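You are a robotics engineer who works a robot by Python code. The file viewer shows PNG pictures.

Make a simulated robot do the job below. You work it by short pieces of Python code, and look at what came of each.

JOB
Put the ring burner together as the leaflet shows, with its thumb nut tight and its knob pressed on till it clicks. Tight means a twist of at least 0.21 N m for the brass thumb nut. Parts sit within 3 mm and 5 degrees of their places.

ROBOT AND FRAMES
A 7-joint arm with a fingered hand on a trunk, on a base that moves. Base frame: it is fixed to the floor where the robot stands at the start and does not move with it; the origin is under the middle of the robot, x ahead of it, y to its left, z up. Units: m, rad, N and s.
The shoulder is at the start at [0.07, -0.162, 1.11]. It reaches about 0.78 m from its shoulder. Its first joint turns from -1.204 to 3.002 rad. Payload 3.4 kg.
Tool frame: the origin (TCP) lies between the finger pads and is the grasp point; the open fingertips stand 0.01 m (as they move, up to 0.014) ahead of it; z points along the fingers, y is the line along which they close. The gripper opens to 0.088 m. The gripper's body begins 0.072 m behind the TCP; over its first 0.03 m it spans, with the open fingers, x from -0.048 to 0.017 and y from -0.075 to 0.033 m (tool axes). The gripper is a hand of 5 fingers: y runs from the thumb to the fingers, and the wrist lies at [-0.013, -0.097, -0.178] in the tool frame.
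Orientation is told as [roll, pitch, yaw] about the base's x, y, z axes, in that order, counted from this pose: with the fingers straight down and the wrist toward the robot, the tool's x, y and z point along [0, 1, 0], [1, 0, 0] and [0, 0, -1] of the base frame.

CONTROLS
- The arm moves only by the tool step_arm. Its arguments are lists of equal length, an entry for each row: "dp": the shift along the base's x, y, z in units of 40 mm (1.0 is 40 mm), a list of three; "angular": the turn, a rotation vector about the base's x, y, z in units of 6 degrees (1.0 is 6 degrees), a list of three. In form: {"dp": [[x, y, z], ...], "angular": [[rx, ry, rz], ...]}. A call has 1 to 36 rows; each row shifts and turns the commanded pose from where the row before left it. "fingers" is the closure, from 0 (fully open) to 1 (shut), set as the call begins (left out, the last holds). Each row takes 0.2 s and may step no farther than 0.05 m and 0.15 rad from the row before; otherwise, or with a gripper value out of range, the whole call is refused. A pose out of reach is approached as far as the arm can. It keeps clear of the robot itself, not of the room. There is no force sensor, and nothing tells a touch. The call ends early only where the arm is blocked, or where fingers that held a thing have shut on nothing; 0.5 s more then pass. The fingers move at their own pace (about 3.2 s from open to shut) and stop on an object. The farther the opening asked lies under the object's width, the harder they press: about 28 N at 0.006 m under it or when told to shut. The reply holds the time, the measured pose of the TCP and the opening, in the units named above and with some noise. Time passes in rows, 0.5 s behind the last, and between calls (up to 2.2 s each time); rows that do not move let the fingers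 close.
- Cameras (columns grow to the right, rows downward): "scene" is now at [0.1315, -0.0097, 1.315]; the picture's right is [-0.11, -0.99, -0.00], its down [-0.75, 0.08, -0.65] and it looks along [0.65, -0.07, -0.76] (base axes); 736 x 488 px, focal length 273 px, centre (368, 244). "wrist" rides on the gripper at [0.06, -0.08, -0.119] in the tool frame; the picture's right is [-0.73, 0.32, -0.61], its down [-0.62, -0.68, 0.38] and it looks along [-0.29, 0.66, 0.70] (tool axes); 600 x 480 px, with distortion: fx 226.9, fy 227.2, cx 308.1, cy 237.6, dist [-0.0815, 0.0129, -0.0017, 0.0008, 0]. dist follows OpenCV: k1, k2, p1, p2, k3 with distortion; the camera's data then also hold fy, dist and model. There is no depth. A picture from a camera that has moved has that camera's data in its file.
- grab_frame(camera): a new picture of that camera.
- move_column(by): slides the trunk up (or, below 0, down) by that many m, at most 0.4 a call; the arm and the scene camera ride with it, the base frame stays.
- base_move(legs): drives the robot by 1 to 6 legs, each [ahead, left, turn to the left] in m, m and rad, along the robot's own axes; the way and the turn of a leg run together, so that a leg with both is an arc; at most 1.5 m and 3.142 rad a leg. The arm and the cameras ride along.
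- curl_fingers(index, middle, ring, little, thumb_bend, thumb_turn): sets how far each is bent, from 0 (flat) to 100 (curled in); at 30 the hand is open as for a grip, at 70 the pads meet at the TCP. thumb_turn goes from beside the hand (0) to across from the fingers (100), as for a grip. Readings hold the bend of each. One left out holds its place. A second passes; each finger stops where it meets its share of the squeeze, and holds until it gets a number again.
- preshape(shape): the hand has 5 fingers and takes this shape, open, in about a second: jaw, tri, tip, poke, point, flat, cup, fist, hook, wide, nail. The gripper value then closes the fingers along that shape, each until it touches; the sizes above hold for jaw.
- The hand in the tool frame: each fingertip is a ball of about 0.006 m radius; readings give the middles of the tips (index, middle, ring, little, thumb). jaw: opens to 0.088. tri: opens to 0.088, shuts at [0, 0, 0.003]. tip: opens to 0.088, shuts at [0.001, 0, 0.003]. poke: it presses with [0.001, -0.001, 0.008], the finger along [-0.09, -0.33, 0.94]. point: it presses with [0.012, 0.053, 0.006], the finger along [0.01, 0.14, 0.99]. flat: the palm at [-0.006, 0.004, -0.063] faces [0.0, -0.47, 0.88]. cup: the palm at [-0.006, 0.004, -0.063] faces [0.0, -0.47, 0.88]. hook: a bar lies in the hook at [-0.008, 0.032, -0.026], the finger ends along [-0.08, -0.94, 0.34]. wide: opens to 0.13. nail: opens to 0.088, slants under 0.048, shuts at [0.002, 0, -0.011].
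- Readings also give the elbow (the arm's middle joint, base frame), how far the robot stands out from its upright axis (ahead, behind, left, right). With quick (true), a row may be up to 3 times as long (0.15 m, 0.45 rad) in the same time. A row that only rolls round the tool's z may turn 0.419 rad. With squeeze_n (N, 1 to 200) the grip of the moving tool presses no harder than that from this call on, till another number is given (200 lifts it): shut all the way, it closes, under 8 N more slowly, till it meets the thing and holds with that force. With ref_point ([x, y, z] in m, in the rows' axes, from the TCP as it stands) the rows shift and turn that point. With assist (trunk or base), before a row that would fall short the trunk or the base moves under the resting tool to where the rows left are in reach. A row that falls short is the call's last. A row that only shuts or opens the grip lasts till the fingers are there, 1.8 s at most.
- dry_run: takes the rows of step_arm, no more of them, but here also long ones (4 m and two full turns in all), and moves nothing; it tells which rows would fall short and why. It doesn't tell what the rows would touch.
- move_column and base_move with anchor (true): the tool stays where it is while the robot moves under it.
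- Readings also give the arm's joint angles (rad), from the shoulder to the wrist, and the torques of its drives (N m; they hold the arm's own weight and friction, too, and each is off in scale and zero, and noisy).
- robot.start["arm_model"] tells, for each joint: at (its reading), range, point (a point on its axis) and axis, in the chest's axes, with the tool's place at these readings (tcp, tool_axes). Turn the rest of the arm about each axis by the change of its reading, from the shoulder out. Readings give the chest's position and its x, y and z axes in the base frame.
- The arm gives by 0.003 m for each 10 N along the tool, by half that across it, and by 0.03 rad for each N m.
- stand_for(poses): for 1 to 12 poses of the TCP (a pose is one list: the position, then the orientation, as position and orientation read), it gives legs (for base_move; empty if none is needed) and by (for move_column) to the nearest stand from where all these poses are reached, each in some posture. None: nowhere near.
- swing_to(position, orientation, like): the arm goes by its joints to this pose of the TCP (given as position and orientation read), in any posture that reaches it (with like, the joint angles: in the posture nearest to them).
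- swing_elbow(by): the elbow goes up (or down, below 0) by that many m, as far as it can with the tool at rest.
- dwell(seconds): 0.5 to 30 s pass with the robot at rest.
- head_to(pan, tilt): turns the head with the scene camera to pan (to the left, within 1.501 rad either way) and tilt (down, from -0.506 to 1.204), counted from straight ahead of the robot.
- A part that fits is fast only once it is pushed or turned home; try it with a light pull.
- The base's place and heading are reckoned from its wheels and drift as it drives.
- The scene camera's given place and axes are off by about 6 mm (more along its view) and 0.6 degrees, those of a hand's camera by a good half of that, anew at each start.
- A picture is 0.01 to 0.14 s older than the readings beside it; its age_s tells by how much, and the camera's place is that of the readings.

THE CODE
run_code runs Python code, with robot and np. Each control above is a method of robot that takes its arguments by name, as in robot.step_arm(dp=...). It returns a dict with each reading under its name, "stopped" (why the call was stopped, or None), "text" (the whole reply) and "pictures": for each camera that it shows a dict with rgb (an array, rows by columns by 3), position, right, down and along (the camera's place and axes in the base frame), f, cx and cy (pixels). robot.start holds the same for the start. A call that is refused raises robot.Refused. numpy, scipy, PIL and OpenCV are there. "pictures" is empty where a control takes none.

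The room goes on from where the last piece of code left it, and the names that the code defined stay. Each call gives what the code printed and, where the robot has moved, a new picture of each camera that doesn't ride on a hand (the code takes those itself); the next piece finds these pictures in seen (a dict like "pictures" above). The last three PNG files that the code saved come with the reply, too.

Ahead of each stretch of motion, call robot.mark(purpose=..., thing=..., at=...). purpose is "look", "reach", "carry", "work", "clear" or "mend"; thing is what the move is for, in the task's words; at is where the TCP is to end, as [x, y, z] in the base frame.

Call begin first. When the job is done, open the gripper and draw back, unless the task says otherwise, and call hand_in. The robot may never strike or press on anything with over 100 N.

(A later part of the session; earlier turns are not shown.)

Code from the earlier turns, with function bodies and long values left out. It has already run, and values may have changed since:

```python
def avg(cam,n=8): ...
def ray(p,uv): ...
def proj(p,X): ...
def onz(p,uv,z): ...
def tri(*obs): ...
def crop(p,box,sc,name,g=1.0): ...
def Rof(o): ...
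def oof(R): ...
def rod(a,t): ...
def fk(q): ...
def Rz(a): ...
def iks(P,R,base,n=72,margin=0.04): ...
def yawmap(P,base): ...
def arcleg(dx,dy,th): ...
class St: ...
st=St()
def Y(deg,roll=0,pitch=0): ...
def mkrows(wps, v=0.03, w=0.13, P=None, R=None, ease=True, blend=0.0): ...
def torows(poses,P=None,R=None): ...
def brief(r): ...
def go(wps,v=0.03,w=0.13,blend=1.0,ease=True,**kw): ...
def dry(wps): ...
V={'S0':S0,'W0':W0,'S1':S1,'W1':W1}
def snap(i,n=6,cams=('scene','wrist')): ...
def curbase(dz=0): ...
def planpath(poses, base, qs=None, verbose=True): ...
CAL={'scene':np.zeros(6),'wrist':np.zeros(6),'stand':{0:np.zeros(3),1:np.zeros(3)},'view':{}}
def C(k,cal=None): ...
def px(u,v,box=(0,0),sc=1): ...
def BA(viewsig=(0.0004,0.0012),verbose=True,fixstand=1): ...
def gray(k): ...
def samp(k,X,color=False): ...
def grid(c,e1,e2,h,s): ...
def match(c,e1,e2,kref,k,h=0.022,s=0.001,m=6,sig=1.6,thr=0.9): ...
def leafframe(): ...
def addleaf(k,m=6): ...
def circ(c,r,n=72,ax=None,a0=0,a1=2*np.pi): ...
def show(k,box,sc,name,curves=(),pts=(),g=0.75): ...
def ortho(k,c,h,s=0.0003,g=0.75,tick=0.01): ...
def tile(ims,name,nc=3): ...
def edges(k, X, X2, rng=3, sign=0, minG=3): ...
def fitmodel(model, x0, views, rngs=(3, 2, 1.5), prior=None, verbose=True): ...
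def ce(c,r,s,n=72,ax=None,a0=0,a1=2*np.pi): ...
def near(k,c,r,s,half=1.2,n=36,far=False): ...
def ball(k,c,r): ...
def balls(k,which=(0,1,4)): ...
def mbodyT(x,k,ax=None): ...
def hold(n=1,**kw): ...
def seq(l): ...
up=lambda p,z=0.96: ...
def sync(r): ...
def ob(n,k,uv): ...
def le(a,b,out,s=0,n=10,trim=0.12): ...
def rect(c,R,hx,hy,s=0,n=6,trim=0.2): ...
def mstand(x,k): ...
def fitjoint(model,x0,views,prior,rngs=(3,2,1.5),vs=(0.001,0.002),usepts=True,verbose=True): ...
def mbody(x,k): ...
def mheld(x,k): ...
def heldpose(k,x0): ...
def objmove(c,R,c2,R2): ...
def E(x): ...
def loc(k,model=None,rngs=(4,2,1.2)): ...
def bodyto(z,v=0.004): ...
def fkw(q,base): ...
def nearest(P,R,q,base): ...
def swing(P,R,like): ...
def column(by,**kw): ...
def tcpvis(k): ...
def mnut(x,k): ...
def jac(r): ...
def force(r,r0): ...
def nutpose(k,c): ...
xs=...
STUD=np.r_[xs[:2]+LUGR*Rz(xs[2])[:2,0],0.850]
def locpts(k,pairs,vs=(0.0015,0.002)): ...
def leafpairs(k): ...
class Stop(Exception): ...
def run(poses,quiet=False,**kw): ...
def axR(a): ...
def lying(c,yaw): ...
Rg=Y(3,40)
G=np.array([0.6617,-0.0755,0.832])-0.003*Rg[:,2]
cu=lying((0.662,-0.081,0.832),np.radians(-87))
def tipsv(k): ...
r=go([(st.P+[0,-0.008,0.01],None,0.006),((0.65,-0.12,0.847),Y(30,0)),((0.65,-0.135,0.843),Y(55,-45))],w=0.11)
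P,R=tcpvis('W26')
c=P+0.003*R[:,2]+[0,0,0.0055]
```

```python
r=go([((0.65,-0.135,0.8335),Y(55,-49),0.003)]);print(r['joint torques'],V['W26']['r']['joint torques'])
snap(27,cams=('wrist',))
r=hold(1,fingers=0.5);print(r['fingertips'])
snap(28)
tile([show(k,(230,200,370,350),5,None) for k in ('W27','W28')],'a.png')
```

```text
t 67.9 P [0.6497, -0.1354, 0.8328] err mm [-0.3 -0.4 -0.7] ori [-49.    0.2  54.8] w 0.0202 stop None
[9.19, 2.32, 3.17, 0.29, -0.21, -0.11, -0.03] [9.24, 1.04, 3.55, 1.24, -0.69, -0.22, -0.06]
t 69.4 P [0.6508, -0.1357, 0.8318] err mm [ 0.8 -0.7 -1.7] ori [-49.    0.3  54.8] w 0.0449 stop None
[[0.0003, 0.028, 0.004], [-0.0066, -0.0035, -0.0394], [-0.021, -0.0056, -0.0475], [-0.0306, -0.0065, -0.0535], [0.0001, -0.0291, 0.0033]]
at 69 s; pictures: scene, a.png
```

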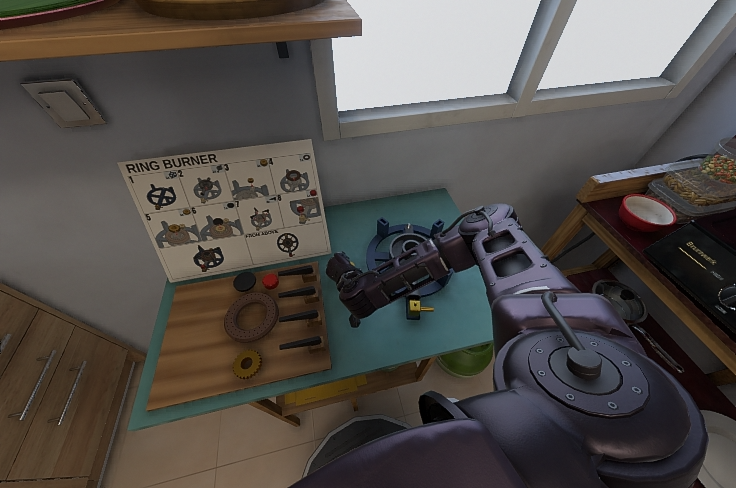

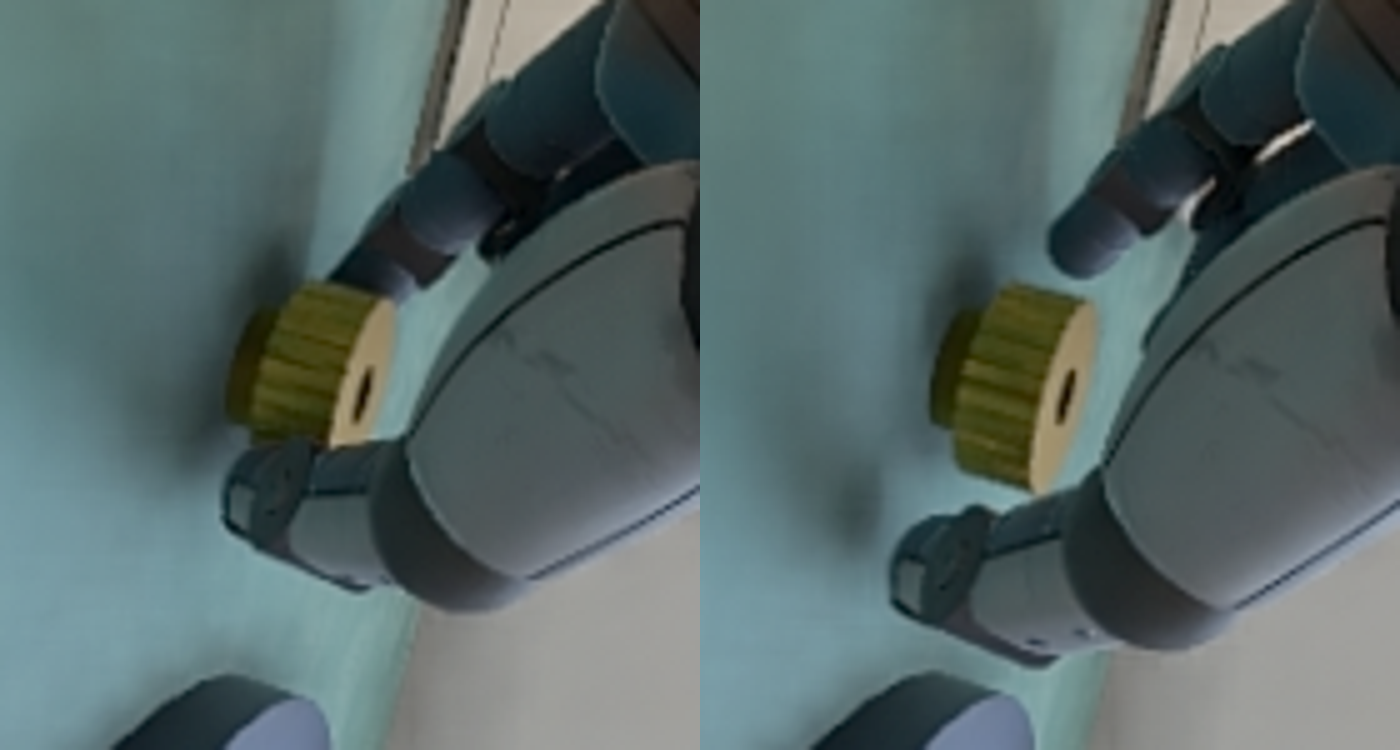

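```python
robot.mark(purpose='reach',thing='thumb nut',at=[0.652,-0.136,0.834])
r=go([((0.649,-0.134,0.85),Y(55,-35),0.008),((0.652,-0.136,0.866),Y(55,0))]);
st.r=robot.preshape(shape='tri')
snap(29);locpts('W29',leafpairs('W29'));print(tcpvis('W29')[0],st.P)
x=nutpose('W29',(0.652,-0.1365,0.8355))
show('W29',(200,180,400,380),5,'a.png',[m[0] for m in mnut(x,0)])
```

```text
t 71.5 P [0.6525, -0.1358, 0.8645] err mm [ 0.5  0.2 -1.5] ori [ 0.2  0.1 55. ] w 0.0449 stop None
W29 15 [ 0.1  1.  -0.   0.   1.  -1.1] 0.09
[ 0.6529 -0.137   0.8645] [ 0.652 -0.136  0.866]
{'W29': (90, 0.18)}
nut [ 0.6532 -0.1373  0.8332] [-1.1834 -1.5006] in tool [-0.0005 -0.0001  0.0314]
at 75 s; pictures: scene, a.png
```

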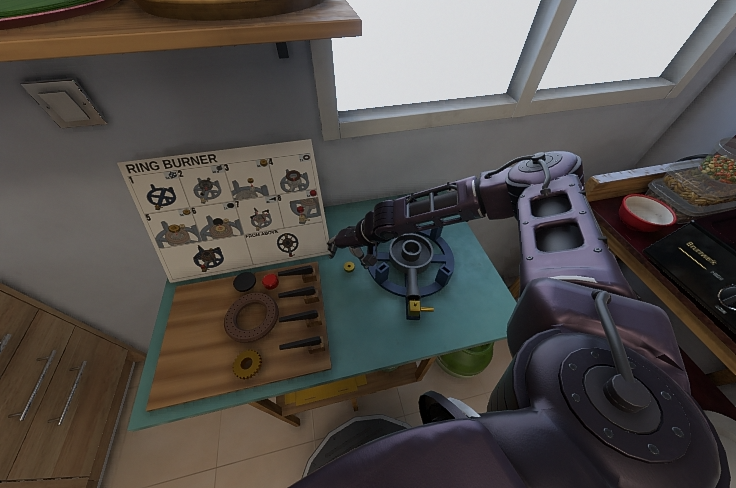

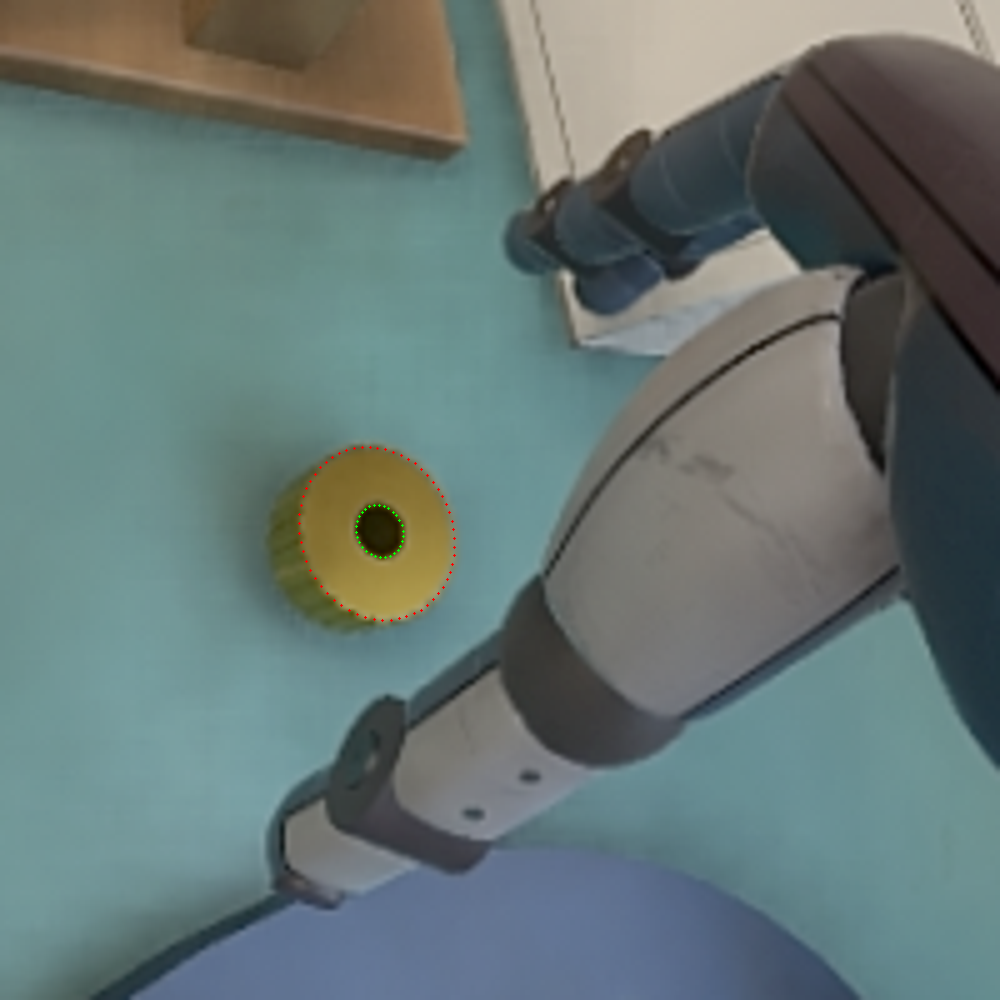

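```python
locpts('W28',leafpairs('W28'))
x=fitmodel(lambda x,k:[ce(x[:3],x[3],[-.8,0,.8],60),ce(x[:3],x[4],1,30)],np.r_[x[:3],0.014,0.0042],['W28','W29'],rngs=(3,2,1.2));print(x)
xn=x.copy()
off=st.P-tcpvis('W29')[0]
assert abs(x[2]-0.834)<0.002
r=go([(np.r_[x[:2],0.8328]+off,None,0.004)],fingers=0.52,squeeze_n=7)
snap(30,cams=('wrist',));locpts('W30',leafpairs('W30'));print(tcpvis('W30')[0],r['joint torques']);x=nutpose('W30',x[:3])
r=hold(1,fingers=1.0,squeeze_n=7);print(r['fingertips'],r['bend'])
snap(31,cams=('wrist',));locpts('W31',leafpairs('W31'));x=nutpose('W31',x[:3])
show('W31',(240,210,360,340),8,'a.png',balls('W31')+[m[0] for m in mnut(x,0)])
```

```text
W28 18 [-1.1 -0.6 -0.1  0.6 -0.4 -0.6] 0.03
{'W28': (84, 0.19), 'W29': (89, 0.04)}
[ 0.6516 -0.1378  0.8358  0.0139  0.0043]
t 79.5 P [0.6514, -0.1372, 0.833] err mm [ 0.7 -0.4 -1.3] ori [ 0.2  0.  54.9] w 0.0421 stop None
W30 13 [ 0.9 -0.6  0.3  0.3  1.1  0.5] 0.1
[ 0.6505 -0.1371  0.8321] [10.83, 1.34, 3.87, -0.16, -0.06, 0.6, -0.06]
{'W30': (64, 0.12)}
nut [ 0.6512 -0.1382  0.8362] [0.7051 2.4159] in tool [-0.0011 -0.0006 -0.0041]
t 81.3 P [0.65, -0.1361, 0.8325] err mm [-0.7  0.7 -1.8] ori [ 0.2  0.  54.9] w 0.0219 stop None
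[[0.0073, 0.014, 0.0031], [-0.0076, 0.0159, 0.0035], [-0.0207, -0.0065, -0.0498], [-0.0306, -0.0069, -0.055], [0.0009, -0.0175, 0.0024]] [63.0, 61.0, 98.0, 99.0, 59.0, 100.0]
W31 13 [0.2 1.1 0.7 0.3 1.1 0.5] 0.09
{'W31': (58, 0.16)}
nut [ 0.6514 -0.1393  0.8363] [0.0402 2.0331] in tool [-0.0018 -0.001  -0.0047]
at 81 s; pictures: scene, a.png
```

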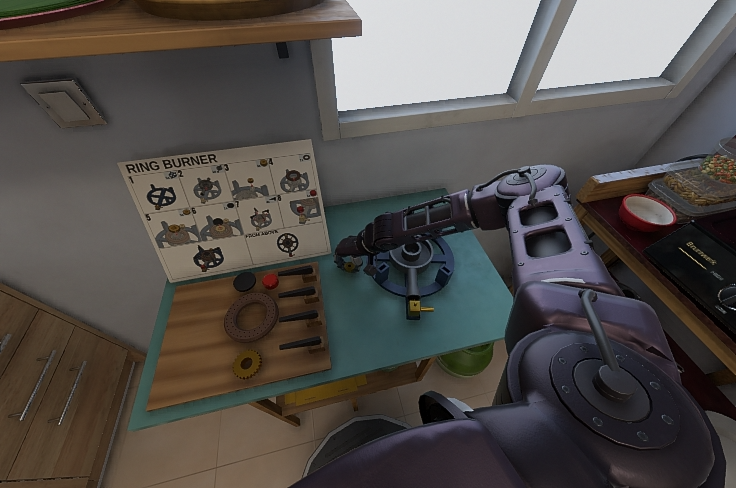

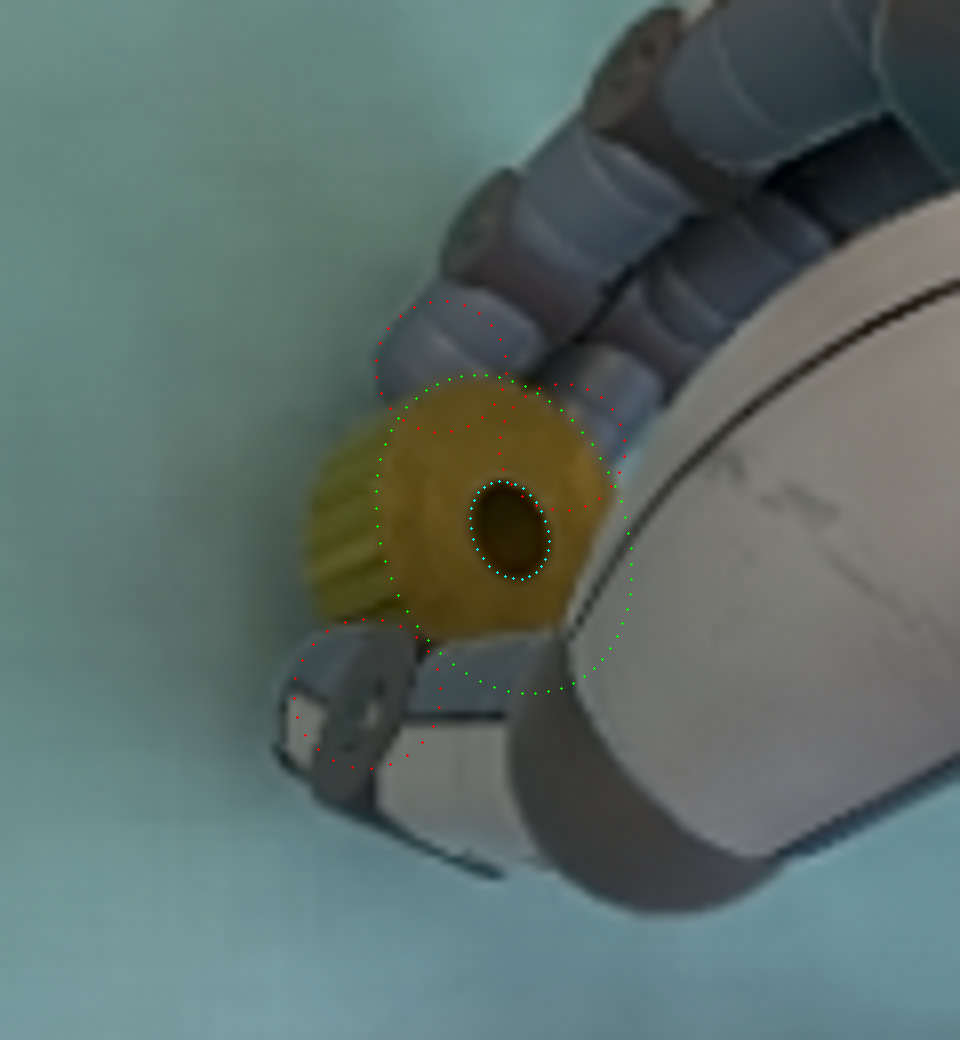

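```python
robot.mark(purpose='carry',thing='thumb nut',at=[0.7535,-0.3286,0.862])
dry([((0.655,-0.145,0.925),Y(55)),((0.7535,-0.3286,0.925),Y(55)),((0.7535,-0.3286,0.855),Y(55)),((0.7535,-0.3286,0.853),Y(-15)),((0.7535,-0.3286,0.852),Y(-85))])
r=go([(st.P+[0,0,0.02],None,0.012),((0.66,-0.15,0.925),Y(55)),((0.75,-0.32,0.925),Y(55)),((0.7525,-0.3275,0.905),Y(55),0.02),((0.7525,-0.3275,0.882),Y(55),0.012)])
snap(32);loc('W32');print(r['fingertips'],r['joint angles'])
P,R=tcpvis('W32');x=nutpose('W32',P+R@[-0.0015,-0.001,-0.0045])
show('W32',(0,0,600,480),2,'a.png',[np.vstack([m[0] for m in mstand(xs,'W32')])])
show('W32',(240,210,360,340),8,'b.png',[m[0] for m in mnut(x,0)]+[circ(STUD,0.0035,24)])
```

```text
every row is in reach
fingertips at the last pose, as now bent (base frame): [[0.761, -0.342, 0.847], [0.748, -0.346, 0.847], [0.732, -0.325, 0.9], [0.723, -0.325, 0.905], [0.753, -0.311, 0.848]]
t 84.8 P [0.7534, -0.3289, 0.879] err mm [ 0.9 -1.4 -3. ] ori [-0.2  0.2 54.8] w 0.0208 stop None
W32 185 0.19 [-0.7  0.4 -0.8  1.1  1.7  2.5]
[[0.0073, 0.014, 0.0031], [-0.0076, 0.0159, 0.0035], [-0.0215, -0.0039, -0.0548], [-0.0306, -0.0042, -0.059], [0.0009, -0.0175, 0.0024]] [1.241, 1.065, -1.716, 1.019, 2.302, -0.705, -1.117]
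{'W32': (62, 0.18)}
nut [ 0.7542 -0.3295  0.8835] [0.0451 0.6701] in tool [-0.0022 -0.0002 -0.0036]
at 85 s; pictures: scene, a.png, b.png
```

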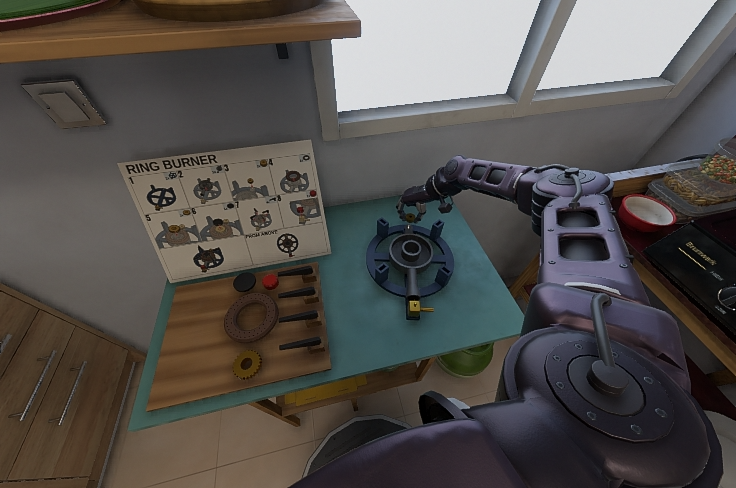

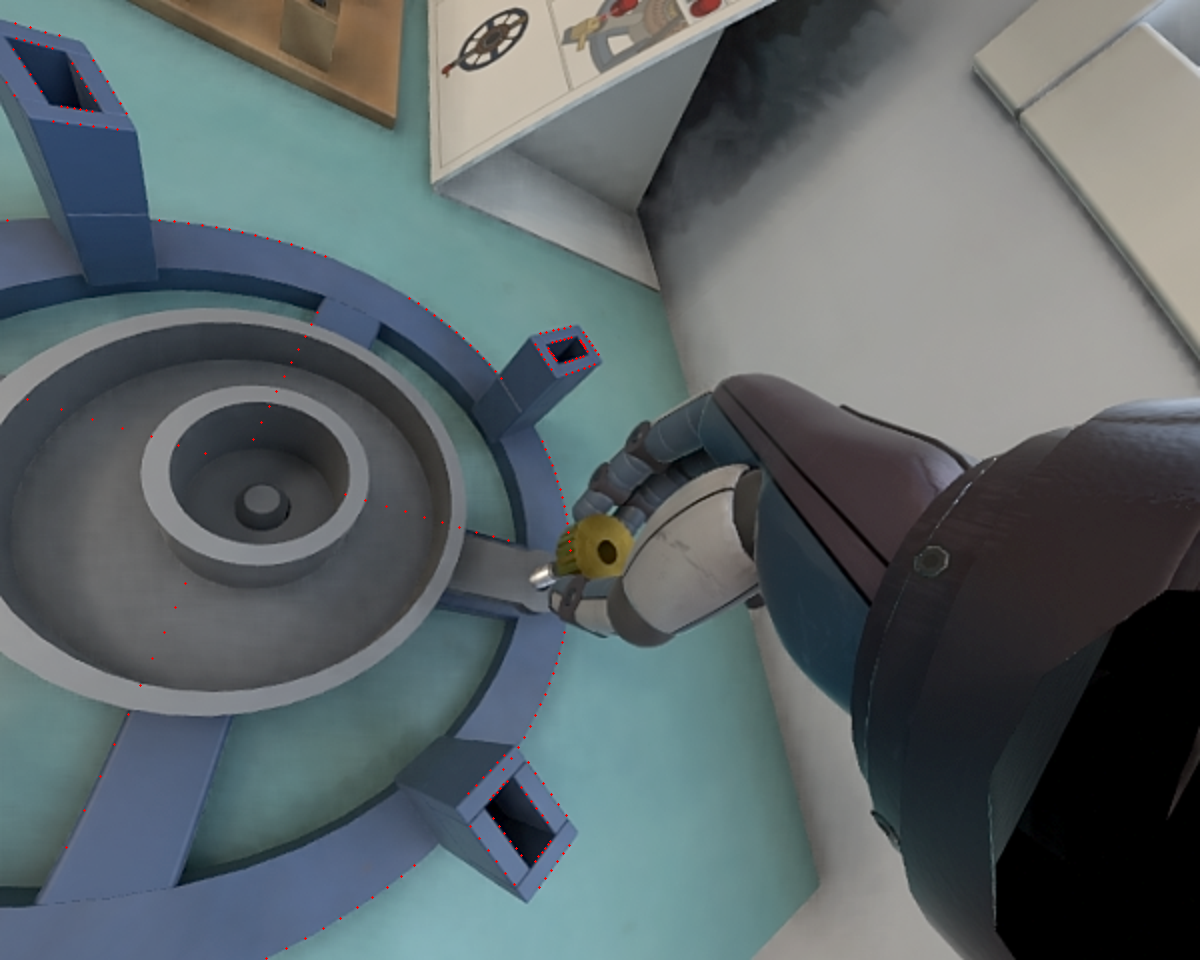

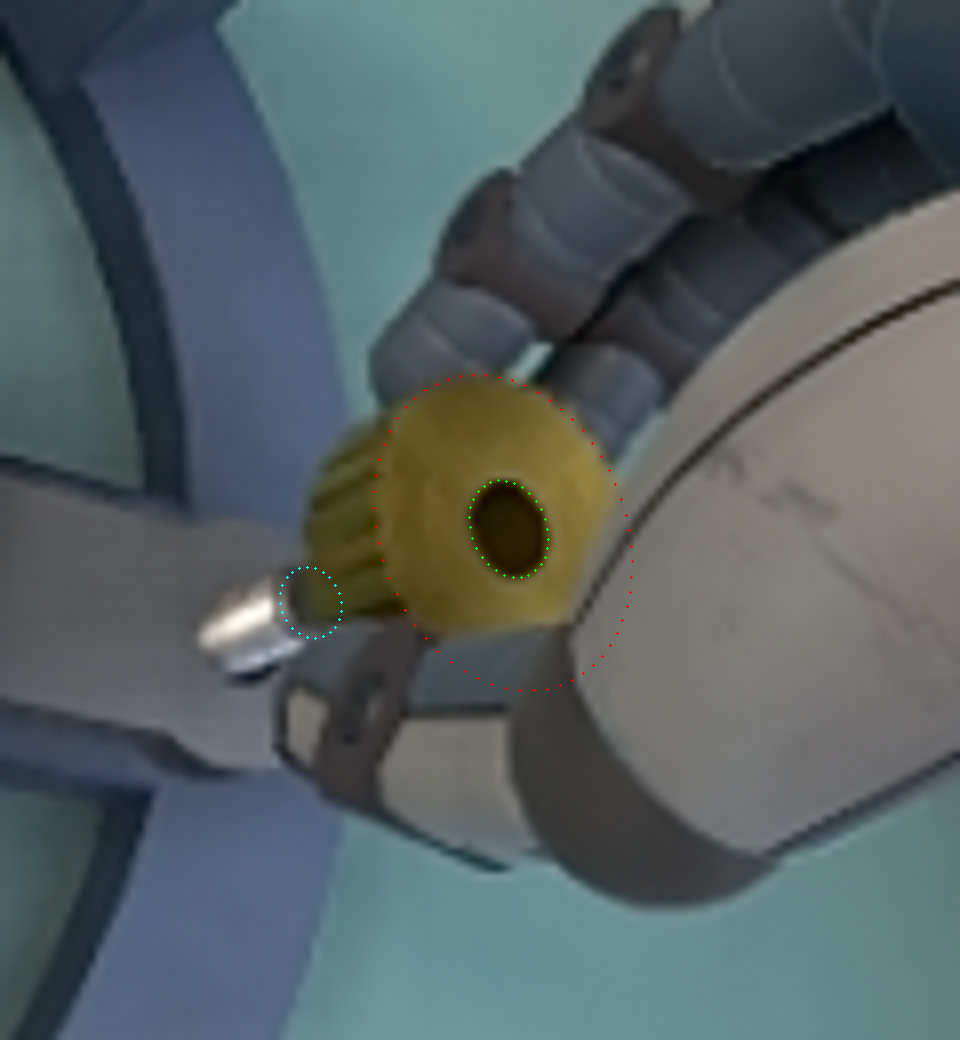

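```python
def mbod(c): return [ce(c,0.025,-1,48),ce(c,0.0197,1,48),ce(c-[0,0,0.01],0.0528,1,72)]
cbod=fitmodel(lambda x,k:mbod(np.array(x)),np.r_[xs[:2],0.871],['W15','W32','S16'],rngs=(2,1.2));print(cbod,xs[:4])
def msb(x,k): return mstand(xs,k)+mbod(cbod)
loc('W32',msb,rngs=(2,1.2));loc('S32',msb,rngs=(2,1.2))
print('stud top',tri((C('W15'),px(455,342,(270,195),14)),(C('S8'),px(519,126,(355,225),10)),(C('W7'),proj(C('W7'),np.r_[STUD[:2]+[0.0045,-0.0145],0.830])[0])))
def nutfix(k,zt=-0.0042):
    P,R=tcpvis(k);f=lambda x:np.r_[P+R@[x[0],x[1],zt],0,0]
    x=fitmodel(lambda x,k:mnut(f(x),k),[-0.0015,-0.001],[k],rngs=(3,2,1.2),verbose=False);print('nut top',f(x)[:3],'tool',x,'tcp-cmd',(P-st.P)*1000);return f(x)[:3]
c=nutfix('W32')
r=go([(st.P+np.r_[STUD[:2]-c[:2],-0.012],None,0.004)])
snap(33);loc('W33',msb);loc('S33',msb,rngs=(2,1.2));c=nutfix('W33');print(r['joint torques'])
cu=[circ(STUD,0.004,24),circ(STUD-[0,0,0.0135],0.004,24),circ(c,0.014),circ(c-[0,0,0.018],0.0085,36)]
tile([show('W33',(240,230,340,330),7,None,cu),show('S33',(390,200,430,240),17.5,None,cu)],'a.png')
```

```text
{'W15': (149, 0.18), 'W32': (136, 0.2), 'S16': (168, 0.2)}
[ 0.6561 -0.3064  0.8708] [ 0.6558 -0.3059 -0.2288  0.8303]
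W32 344 0.18 [-0.7  0.2 -0.8  0.5  2.   2.2]
S32 413 0.02 [ 0.1  0.3  0.4  0.5 -0.6  0.8]
stud top (array([ 0.7574, -0.331 ,  0.8437]), [array([-2.1,  1.8]), array([-0.1,  0.9]), array([ 1.6, -1.8])])
nut top [ 0.7538 -0.3296  0.8841] tool [-0.002  -0.0005] tcp-cmd [ 0.0567 -0.5281 -2.1478]
t 86.7 P [0.7515, -0.3278, 0.8666] err mm [-0.7 -1.3 -3.4] ori [-0.2  0.2 55. ] w 0.0216 stop None
W33 310 0.17 [-0.9  0.2 -0.7 -0.8  2.5  0.3]
S33 413 0.03 [-0.1  0.3  0.4  0.5 -0.3  0.7]
nut top [ 0.7542 -0.3288  0.8719] tool [-0.0027 -0.    ] tcp-cmd [-0.1534 -0.7774 -2.3346]
[10.86, 3.52, 3.54, -1.07, 0.17, 0.37, 0.04]
at 87 s; pictures: scene, a.png
```

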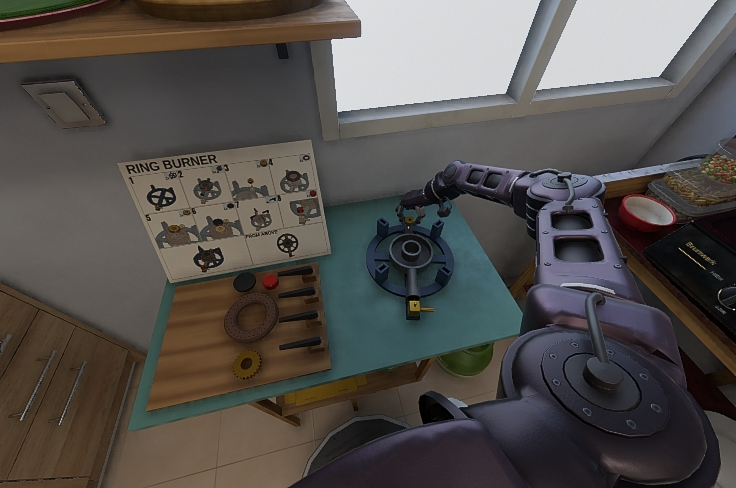

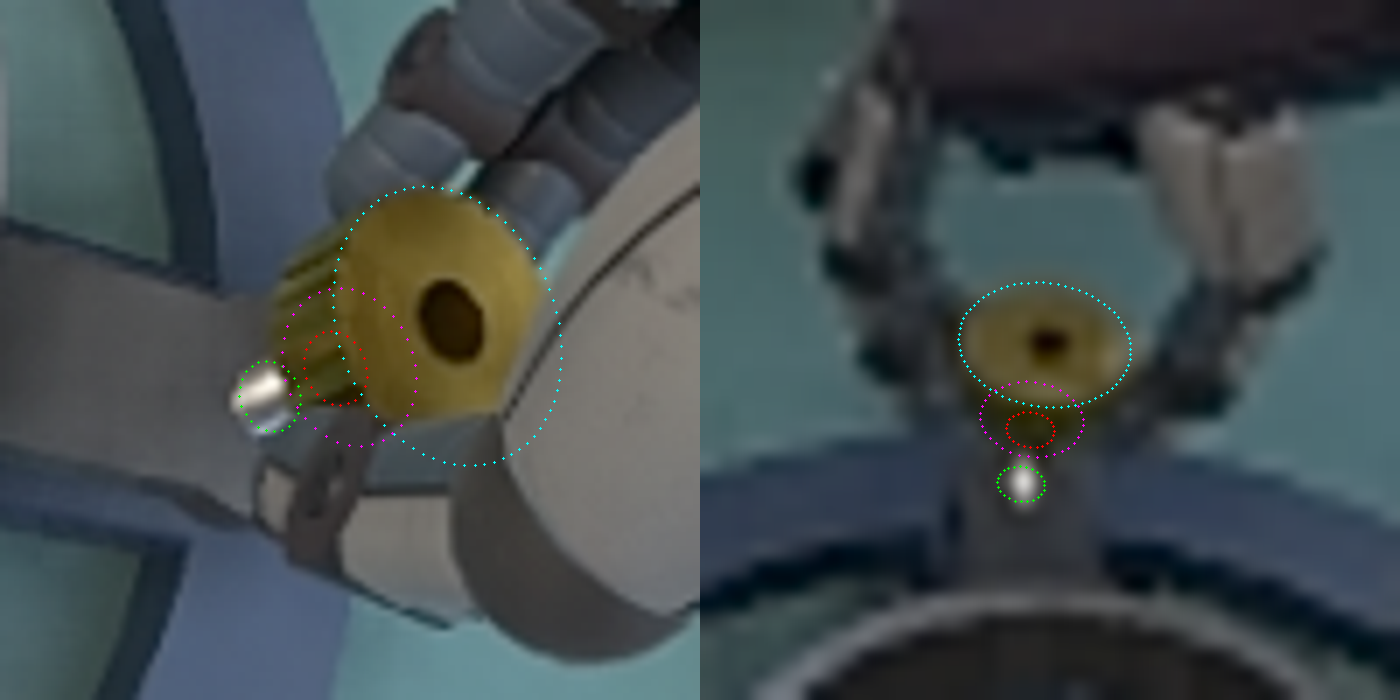

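```python
r=go([(st.P+[-0.0003,0,-0.003],None,0.0015)])
def nut2(i,c0):
    loc('W%d'%i,msb);loc('S%d'%i,msb,rngs=(2,1.2))
    x=fitmodel(mnut,np.r_[c0,0,0],['W%d'%i],rngs=(4,2,1.2));P,R=tcpvis('W%d'%i)
    p=C('W%d'%i);d=x[:3]-p['position'];t=((STUD[:2]-p['position'][:2])@d[:2])/(d[:2]@d[:2])
    print('nut',x[:3],np.degrees(x[3:]),'on axis',p['position']+t*d,'in tool',R.T@(x[:3]-P),'tcp',P,'-cmd',(P-st.P)*1000);return x
snap(34);x=nut2(34,c-[0,0,0.002]);print(r['joint torques'],r['fingertips'])
tile([show('W34',(240,230,340,330),7,None),show('S34',(390,200,430,240),17.5,None)],'a.png')
```

```text
t 87.7 P [0.7515, -0.3274, 0.8653] err mm [-0.4 -0.9 -1.7] ori [-0.2  0.2 54.9] w 0.0212 stop None
W34 308 0.18 [ 0.8  0.4 -0.9 -1.   3.5  1. ]
S34 418 0.03 [-0.   0.5  0.2  0.7 -0.3  0.7]
{'W34': (63, 0.04)}
nut [ 0.7546 -0.3282  0.8687] [0.1973 1.1429] on axis [ 0.7535 -0.3286  0.87  ] in tool [-0.003   0.0005 -0.0033] tcp [ 0.7519 -0.327   0.8654] -cmd [-0.02   -0.4627 -1.5598]
[9.99, 2.56, 3.85, -1.5, 0.27, 0.24, -0.05] [[0.0073, 0.014, 0.0031], [-0.0076, 0.0159, 0.0035], [-0.0215, -0.0039, -0.0548], [-0.0306, -0.0042, -0.059], [-0.0001, -0.0177, 0.0025]]
at 88 s; pictures: scene, a.png
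```

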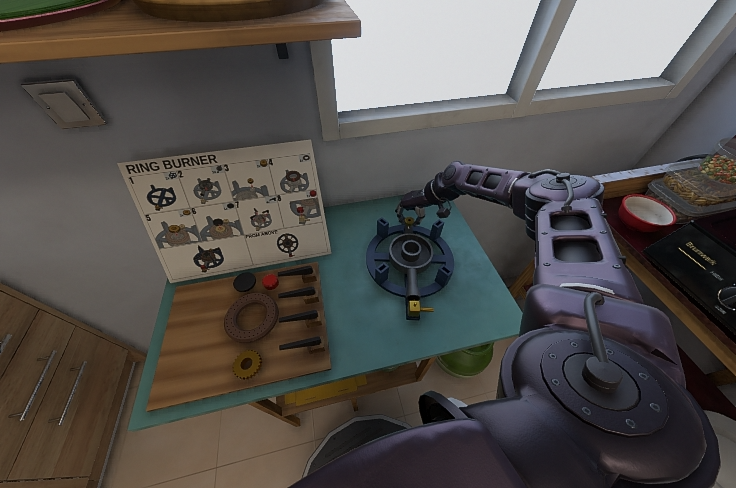

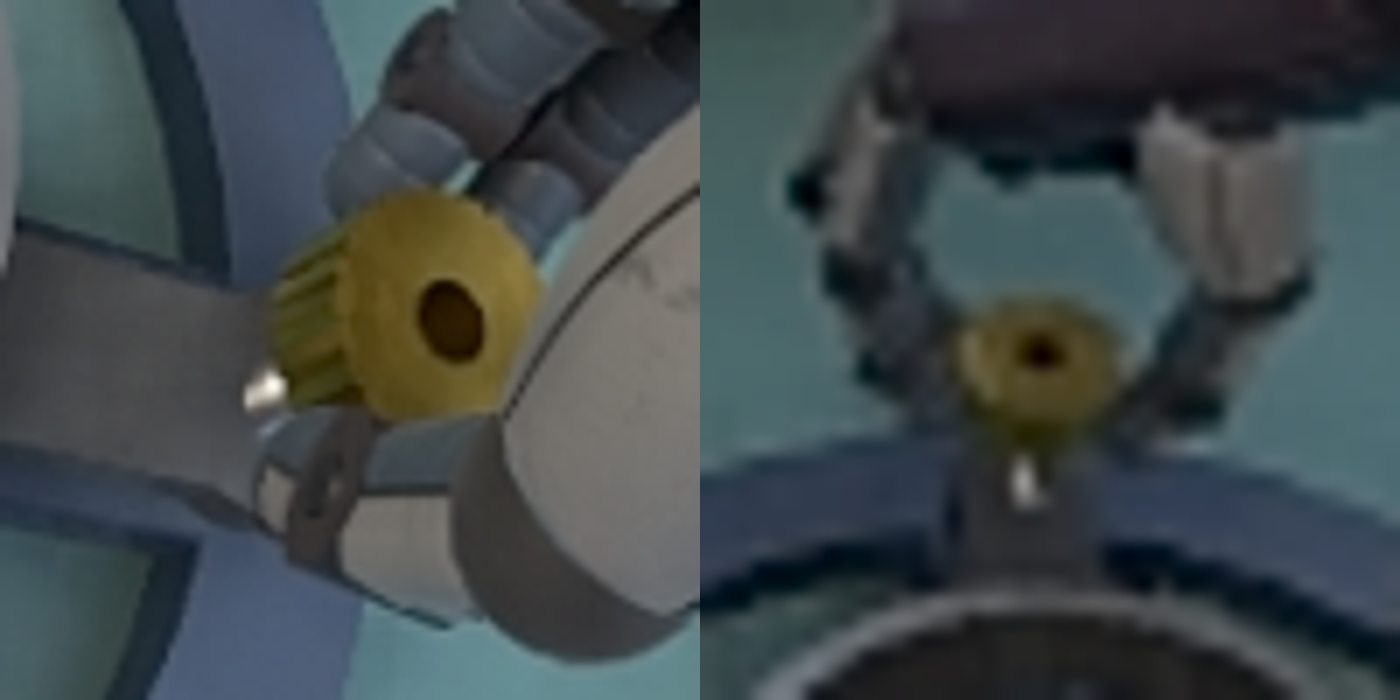

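```python
r=go([(st.P+[0,0,-0.003],None,0.0015)])
snap(35);x=nut2(35,np.r_[STUD[:2],0.868]);print(r['joint torques'],r['fingertips'])
tile([show('W35',(240,230,340,330),7,None),show('S35',(390,200,430,240),17.5,None)],'a.png')
```

```text
t 88.2 P [0.7528, -0.3252, 0.863] err mm [ 0.9  1.3 -1. ] ori [-0.2  0.3 54.9] w 0.0209 stop None
W35 303 0.17 [-0.4  1.  -1.5 -2.   2.6  1.8]
S35 414 0.03 [ 0.1  0.5  0.4  0.6 -0.5  0.7]
{'W35': (64, 0.1)}
nut [ 0.7538 -0.3283  0.8675] [-0.7492  0.8008] on axis [ 0.7535 -0.3284  0.8679] in tool [-0.0022 -0.0004 -0.0043] tcp [ 0.7522 -0.3268  0.8632] -cmd [ 0.3167 -0.2227 -0.7936]
[10.13, 2.67, 3.84, -1.5, 0.28, 0.35, -0.04] [[0.0073, 0.014, 0.0031], [-0.0076, 0.0159, 0.0035], [-0.0215, -0.0039, -0.0548], [-0.0306, -0.0042, -0.059], [-0.0001, -0.0177, 0.0025]]
at 88 s; pictures: scene, a.png
```

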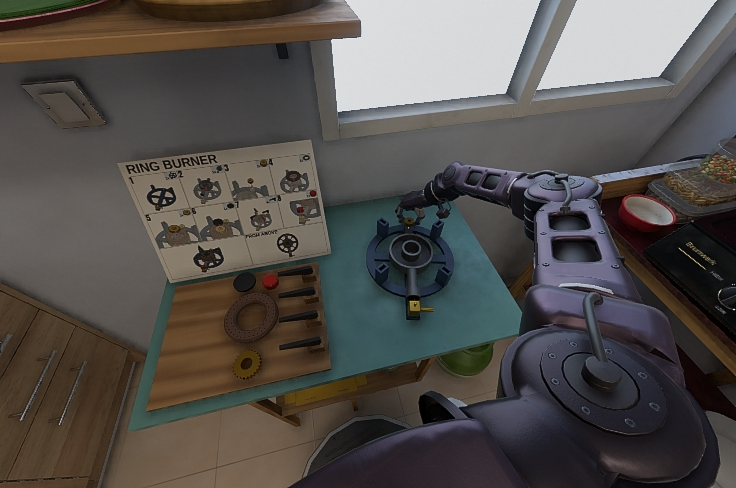

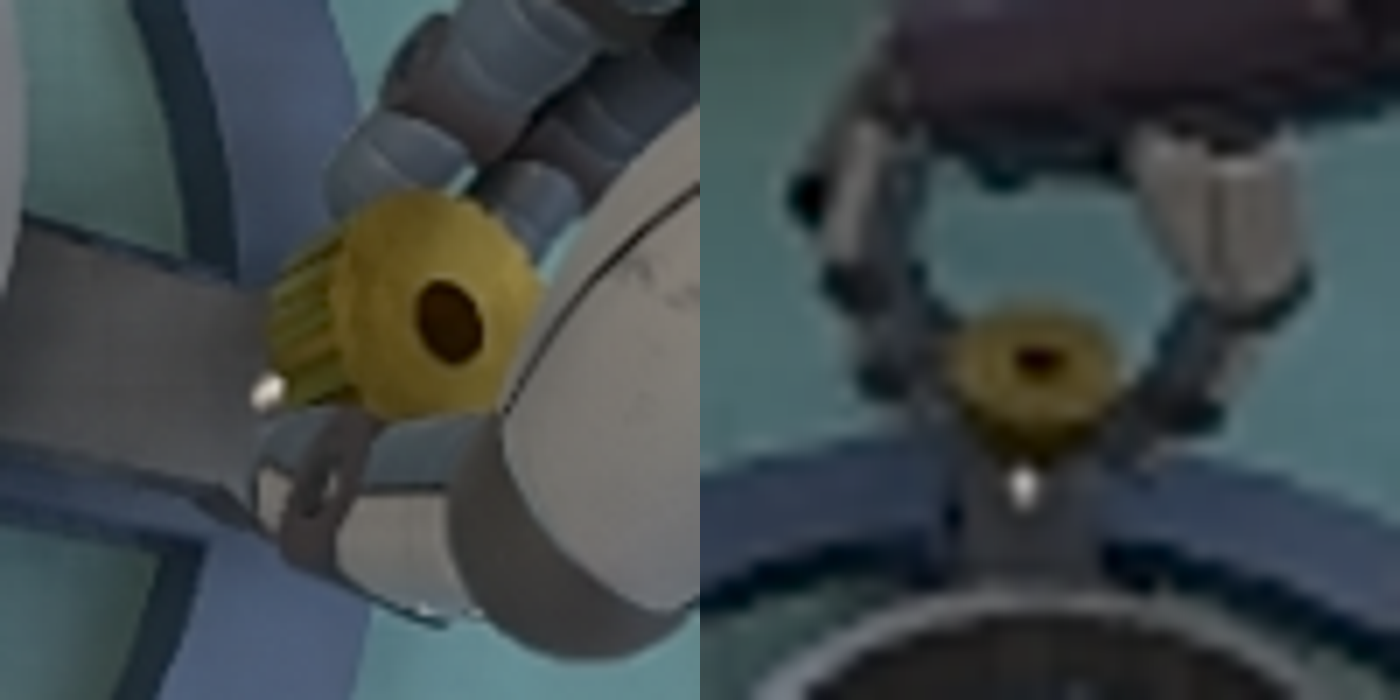

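```python
r=go([(st.P+[0,0,-0.004],None,0.0015)])
snap(36);x=nut2(36,np.r_[STUD[:2],0.865]);print(r['joint torques'],r['fingertips'])
tile([show('W36',(240,230,340,330),7,None),show('S36',(390,200,430,240),17.5,None)],'a.png')
```

```text
t 89.2 P [0.7513, -0.3274, 0.8591] err mm [-0.6 -0.9 -0.9] ori [-0.2  0.2 54.9] w 0.0209 stop None
W36 291 0.19 [-0.4  0.4 -0.2 -2.1  2.   2.1]
S36 415 0.03 [-0.2  0.4  0.6  0.6 -0.2  0.6]
{'W36': (64, 0.13)}
nut [ 0.7533 -0.3285  0.8642] [-0.7181  1.0171] on axis [ 0.7535 -0.3285  0.864 ] in tool [-0.0022 -0.0005 -0.0045] tcp [ 0.7519 -0.3269  0.8597] -cmd [-0.0281 -0.3481 -0.2795]
[10.0, 2.8, 3.83, -1.57, 0.31, 0.23, -0.05] [[0.0073, 0.014, 0.0031], [-0.0076, 0.0159, 0.0035], [-0.0215, -0.0039, -0.0548], [-0.0306, -0.0042, -0.059], [-0.0001, -0.0177, 0.0025]]
at 89 s; pictures: scene, a.png
```

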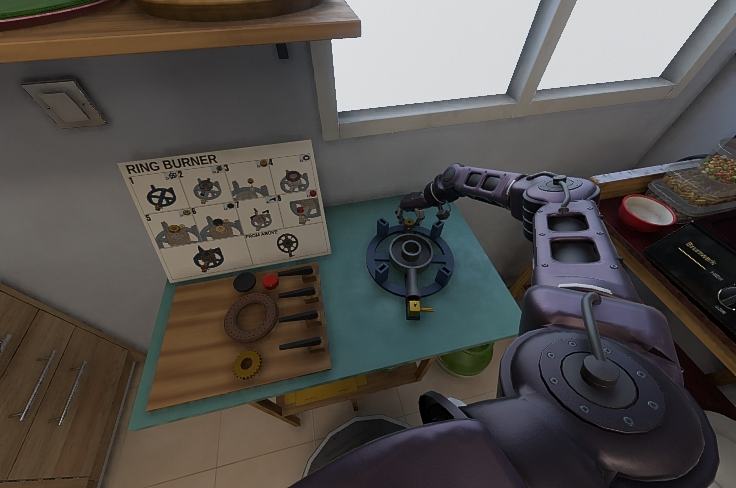

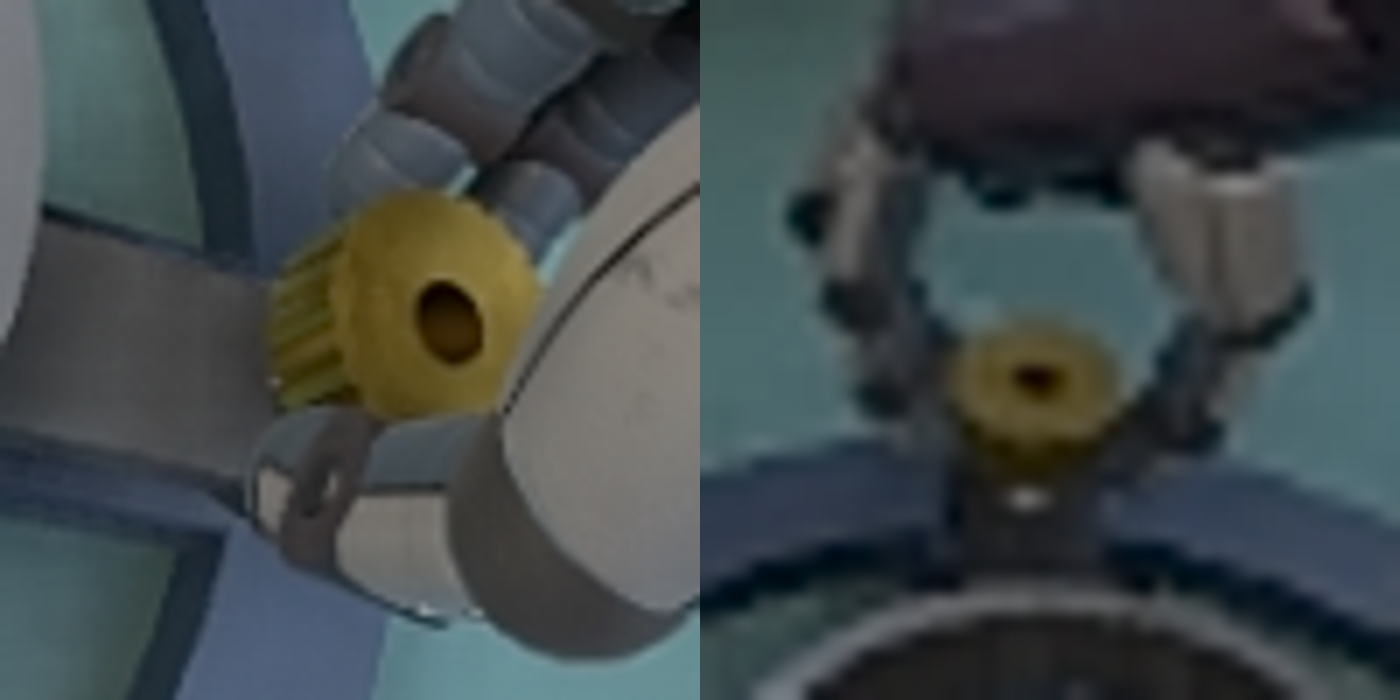

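```python
r=go([(st.P+[0,0,-0.004],None,0.0015)])
snap(37);x=nut2(37,np.r_[STUD[:2],0.861]);print(r['joint torques'],r['fingertips'])
tile([show('W37',(240,230,340,330),7,None),show('S37',(390,200,430,240),17.5,None)],'a.png')
```

```text
t 90.4 P [0.7512, -0.3276, 0.8545] err mm [-0.7 -1.1 -1.5] ori [-0.2  0.1 54.9] w 0.0209 stop None
W37 288 0.17 [-0.1 -0.9 -0.7 -2.9  2.1  0. ]
S37 421 0.03 [-0.1  0.4  0.3  0.5 -0.3  0.9]
{'W37': (63, 0.02)}
nut [ 0.7537 -0.3283  0.8599] [0.837  0.1744] on axis [ 0.7535 -0.3284  0.8602] in tool [-0.0025 -0.0001 -0.0041] tcp [ 0.7518 -0.3268  0.8558] -cmd [-0.0884 -0.2591 -0.2293]
[8.19, 3.32, 2.46, -1.79, -0.09, 0.18, -0.11] [[0.0073, 0.014, 0.0031], [-0.0076, 0.0159, 0.0035], [-0.0215, -0.0039, -0.0548], [-0.0306, -0.0042, -0.059], [-0.0001, -0.0177, 0.0025]]
at 90 s; pictures: scene, a.png
```

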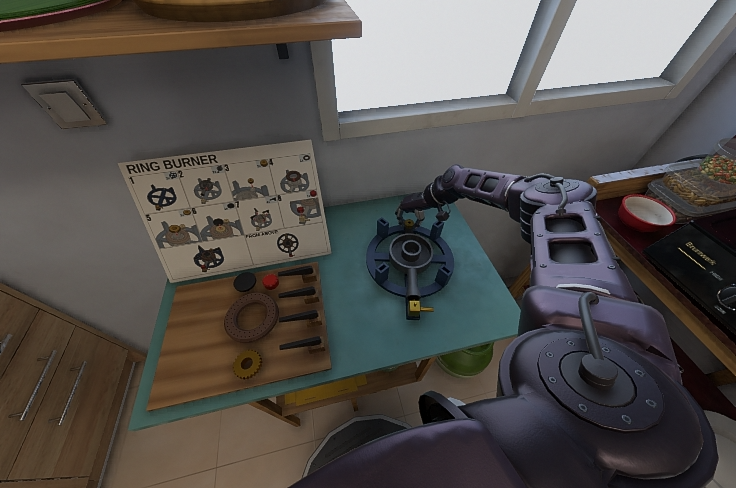

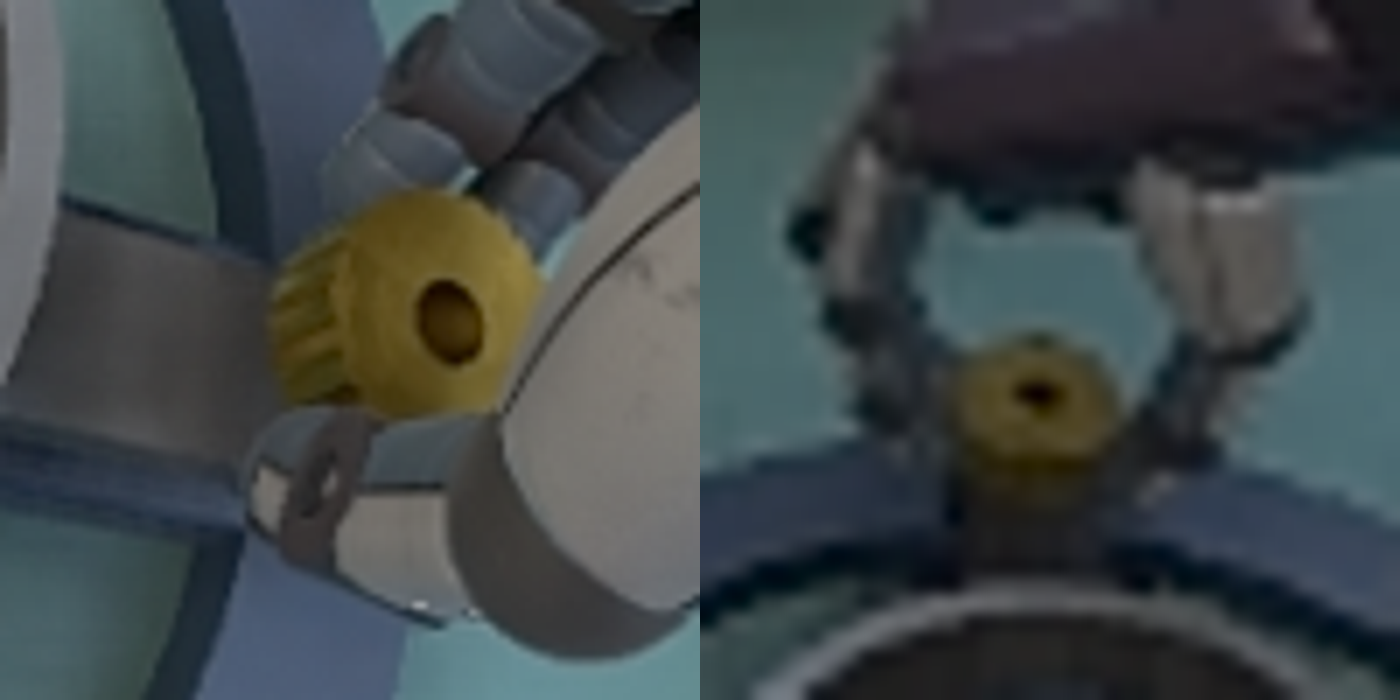

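```python
robot.mark(purpose='work',thing='thumb nut',at=[0.7535,-0.3286,0.855])
def turn(deg,c=None,dz=0,w=0.14,**kw):
    a=np.radians(deg);n=int(np.ceil(abs(a)/w))+1;wt=np.ones(n);wt[0]=wt[-1]=0.5;tt=np.cumsum(wt)/wt.sum()
    c=st.P.copy() if c is None else np.r_[c[:2],st.P[2]]
    return run([(c+Rz(a*t)@(st.P-c)+[0,0,dz*t],Rz(a*t)@st.R) for t in tt],**kw)
AX=STUD[:2]+[0.0,0.0002]
r=turn(-70,AX,dz=-0.0003);snap(38);x=nut2(38,np.r_[STUD[:2],0.860]);print(r['joint torques'],r['fingertips'],r['joint angles'])
r=turn(-70,AX,dz=-0.0003);snap(39);x=nut2(39,np.r_[STUD[:2],0.860]);print(r['joint torques'],r['fingertips'],r['joint angles'])
tile([show('W38',(220,210,360,350),5,None),show('W39',(220,210,360,350),5,None)],'a.png')
```

```text
t 92.8 P [0.7538, -0.3222, 0.8507] err mm [-0.9  4.  -5. ] ori [ -0.2   0.3 -14.7] w 0.0165 stop None
W38 216 0.19 [ 0.3  0.4 -0.9  7.7 -3.5 -6.1]
S38 412 0.01 [ 0.   0.5 -0.   0.6 -0.7  0.8]
{'W38': (46, 0.07)}
nut [ 0.7521 -0.3273  0.8621] [ 2.0689 -0.0913] on axis [ 0.7533 -0.3288  0.86  ] in tool [-0.005  -0.0007 -0.0114] tcp [ 0.7539 -0.3227  0.8507] -cmd [-0.8465  3.5799 -5.0414]
[11.89, 5.9, 3.85, -4.09, -1.13, -1.58, -0.15] [[0.0065, 0.0098, 0.0022], [-0.0061, 0.0156, 0.005], [-0.0215, -0.0039, -0.0548], [-0.0306, -0.0042, -0.059], [0.0031, -0.0124, 0.0018]] [1.368, 1.025, -2.007, 1.433, 0.717, -0.761, 1.562]
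t 95.4 P [0.7593, -0.3272, 0.8515] err mm [ 3.3  1.6 -3.9] ori [  0.2   0.3 -84.9] w 0.0159 stop None
W39 216 0.19 [-0.8 -1.6 -0.1  1.2  4.2  1.8]
S39 405 0.02 [ 0.   0.3 -0.1  0.7 -0.8  0.7]
{'W39': (50, 0.12)}
nut [ 0.7533 -0.3286  0.8603] [ 0.3652 -0.7079] on axis [ 0.7533 -0.3285  0.8605] in tool [-0.0054  0.0003 -0.0096] tcp [ 0.7586 -0.3278  0.8507] -cmd [ 2.6112  1.0002 -4.6506]
[13.68, 3.74, 1.19, -2.37, -0.16, -2.55, -0.18] [[0.0072, 0.0102, 0.0033], [-0.007, 0.0158, 0.0041], [-0.0215, -0.0039, -0.0548], [-0.0306, -0.0042, -0.059], [0.0025, -0.0138, 0.0018]] [1.393, 0.641, -2.086, 0.946, 1.262, -1.353, 2.285]
at 95 s; pictures: scene, a.png
```

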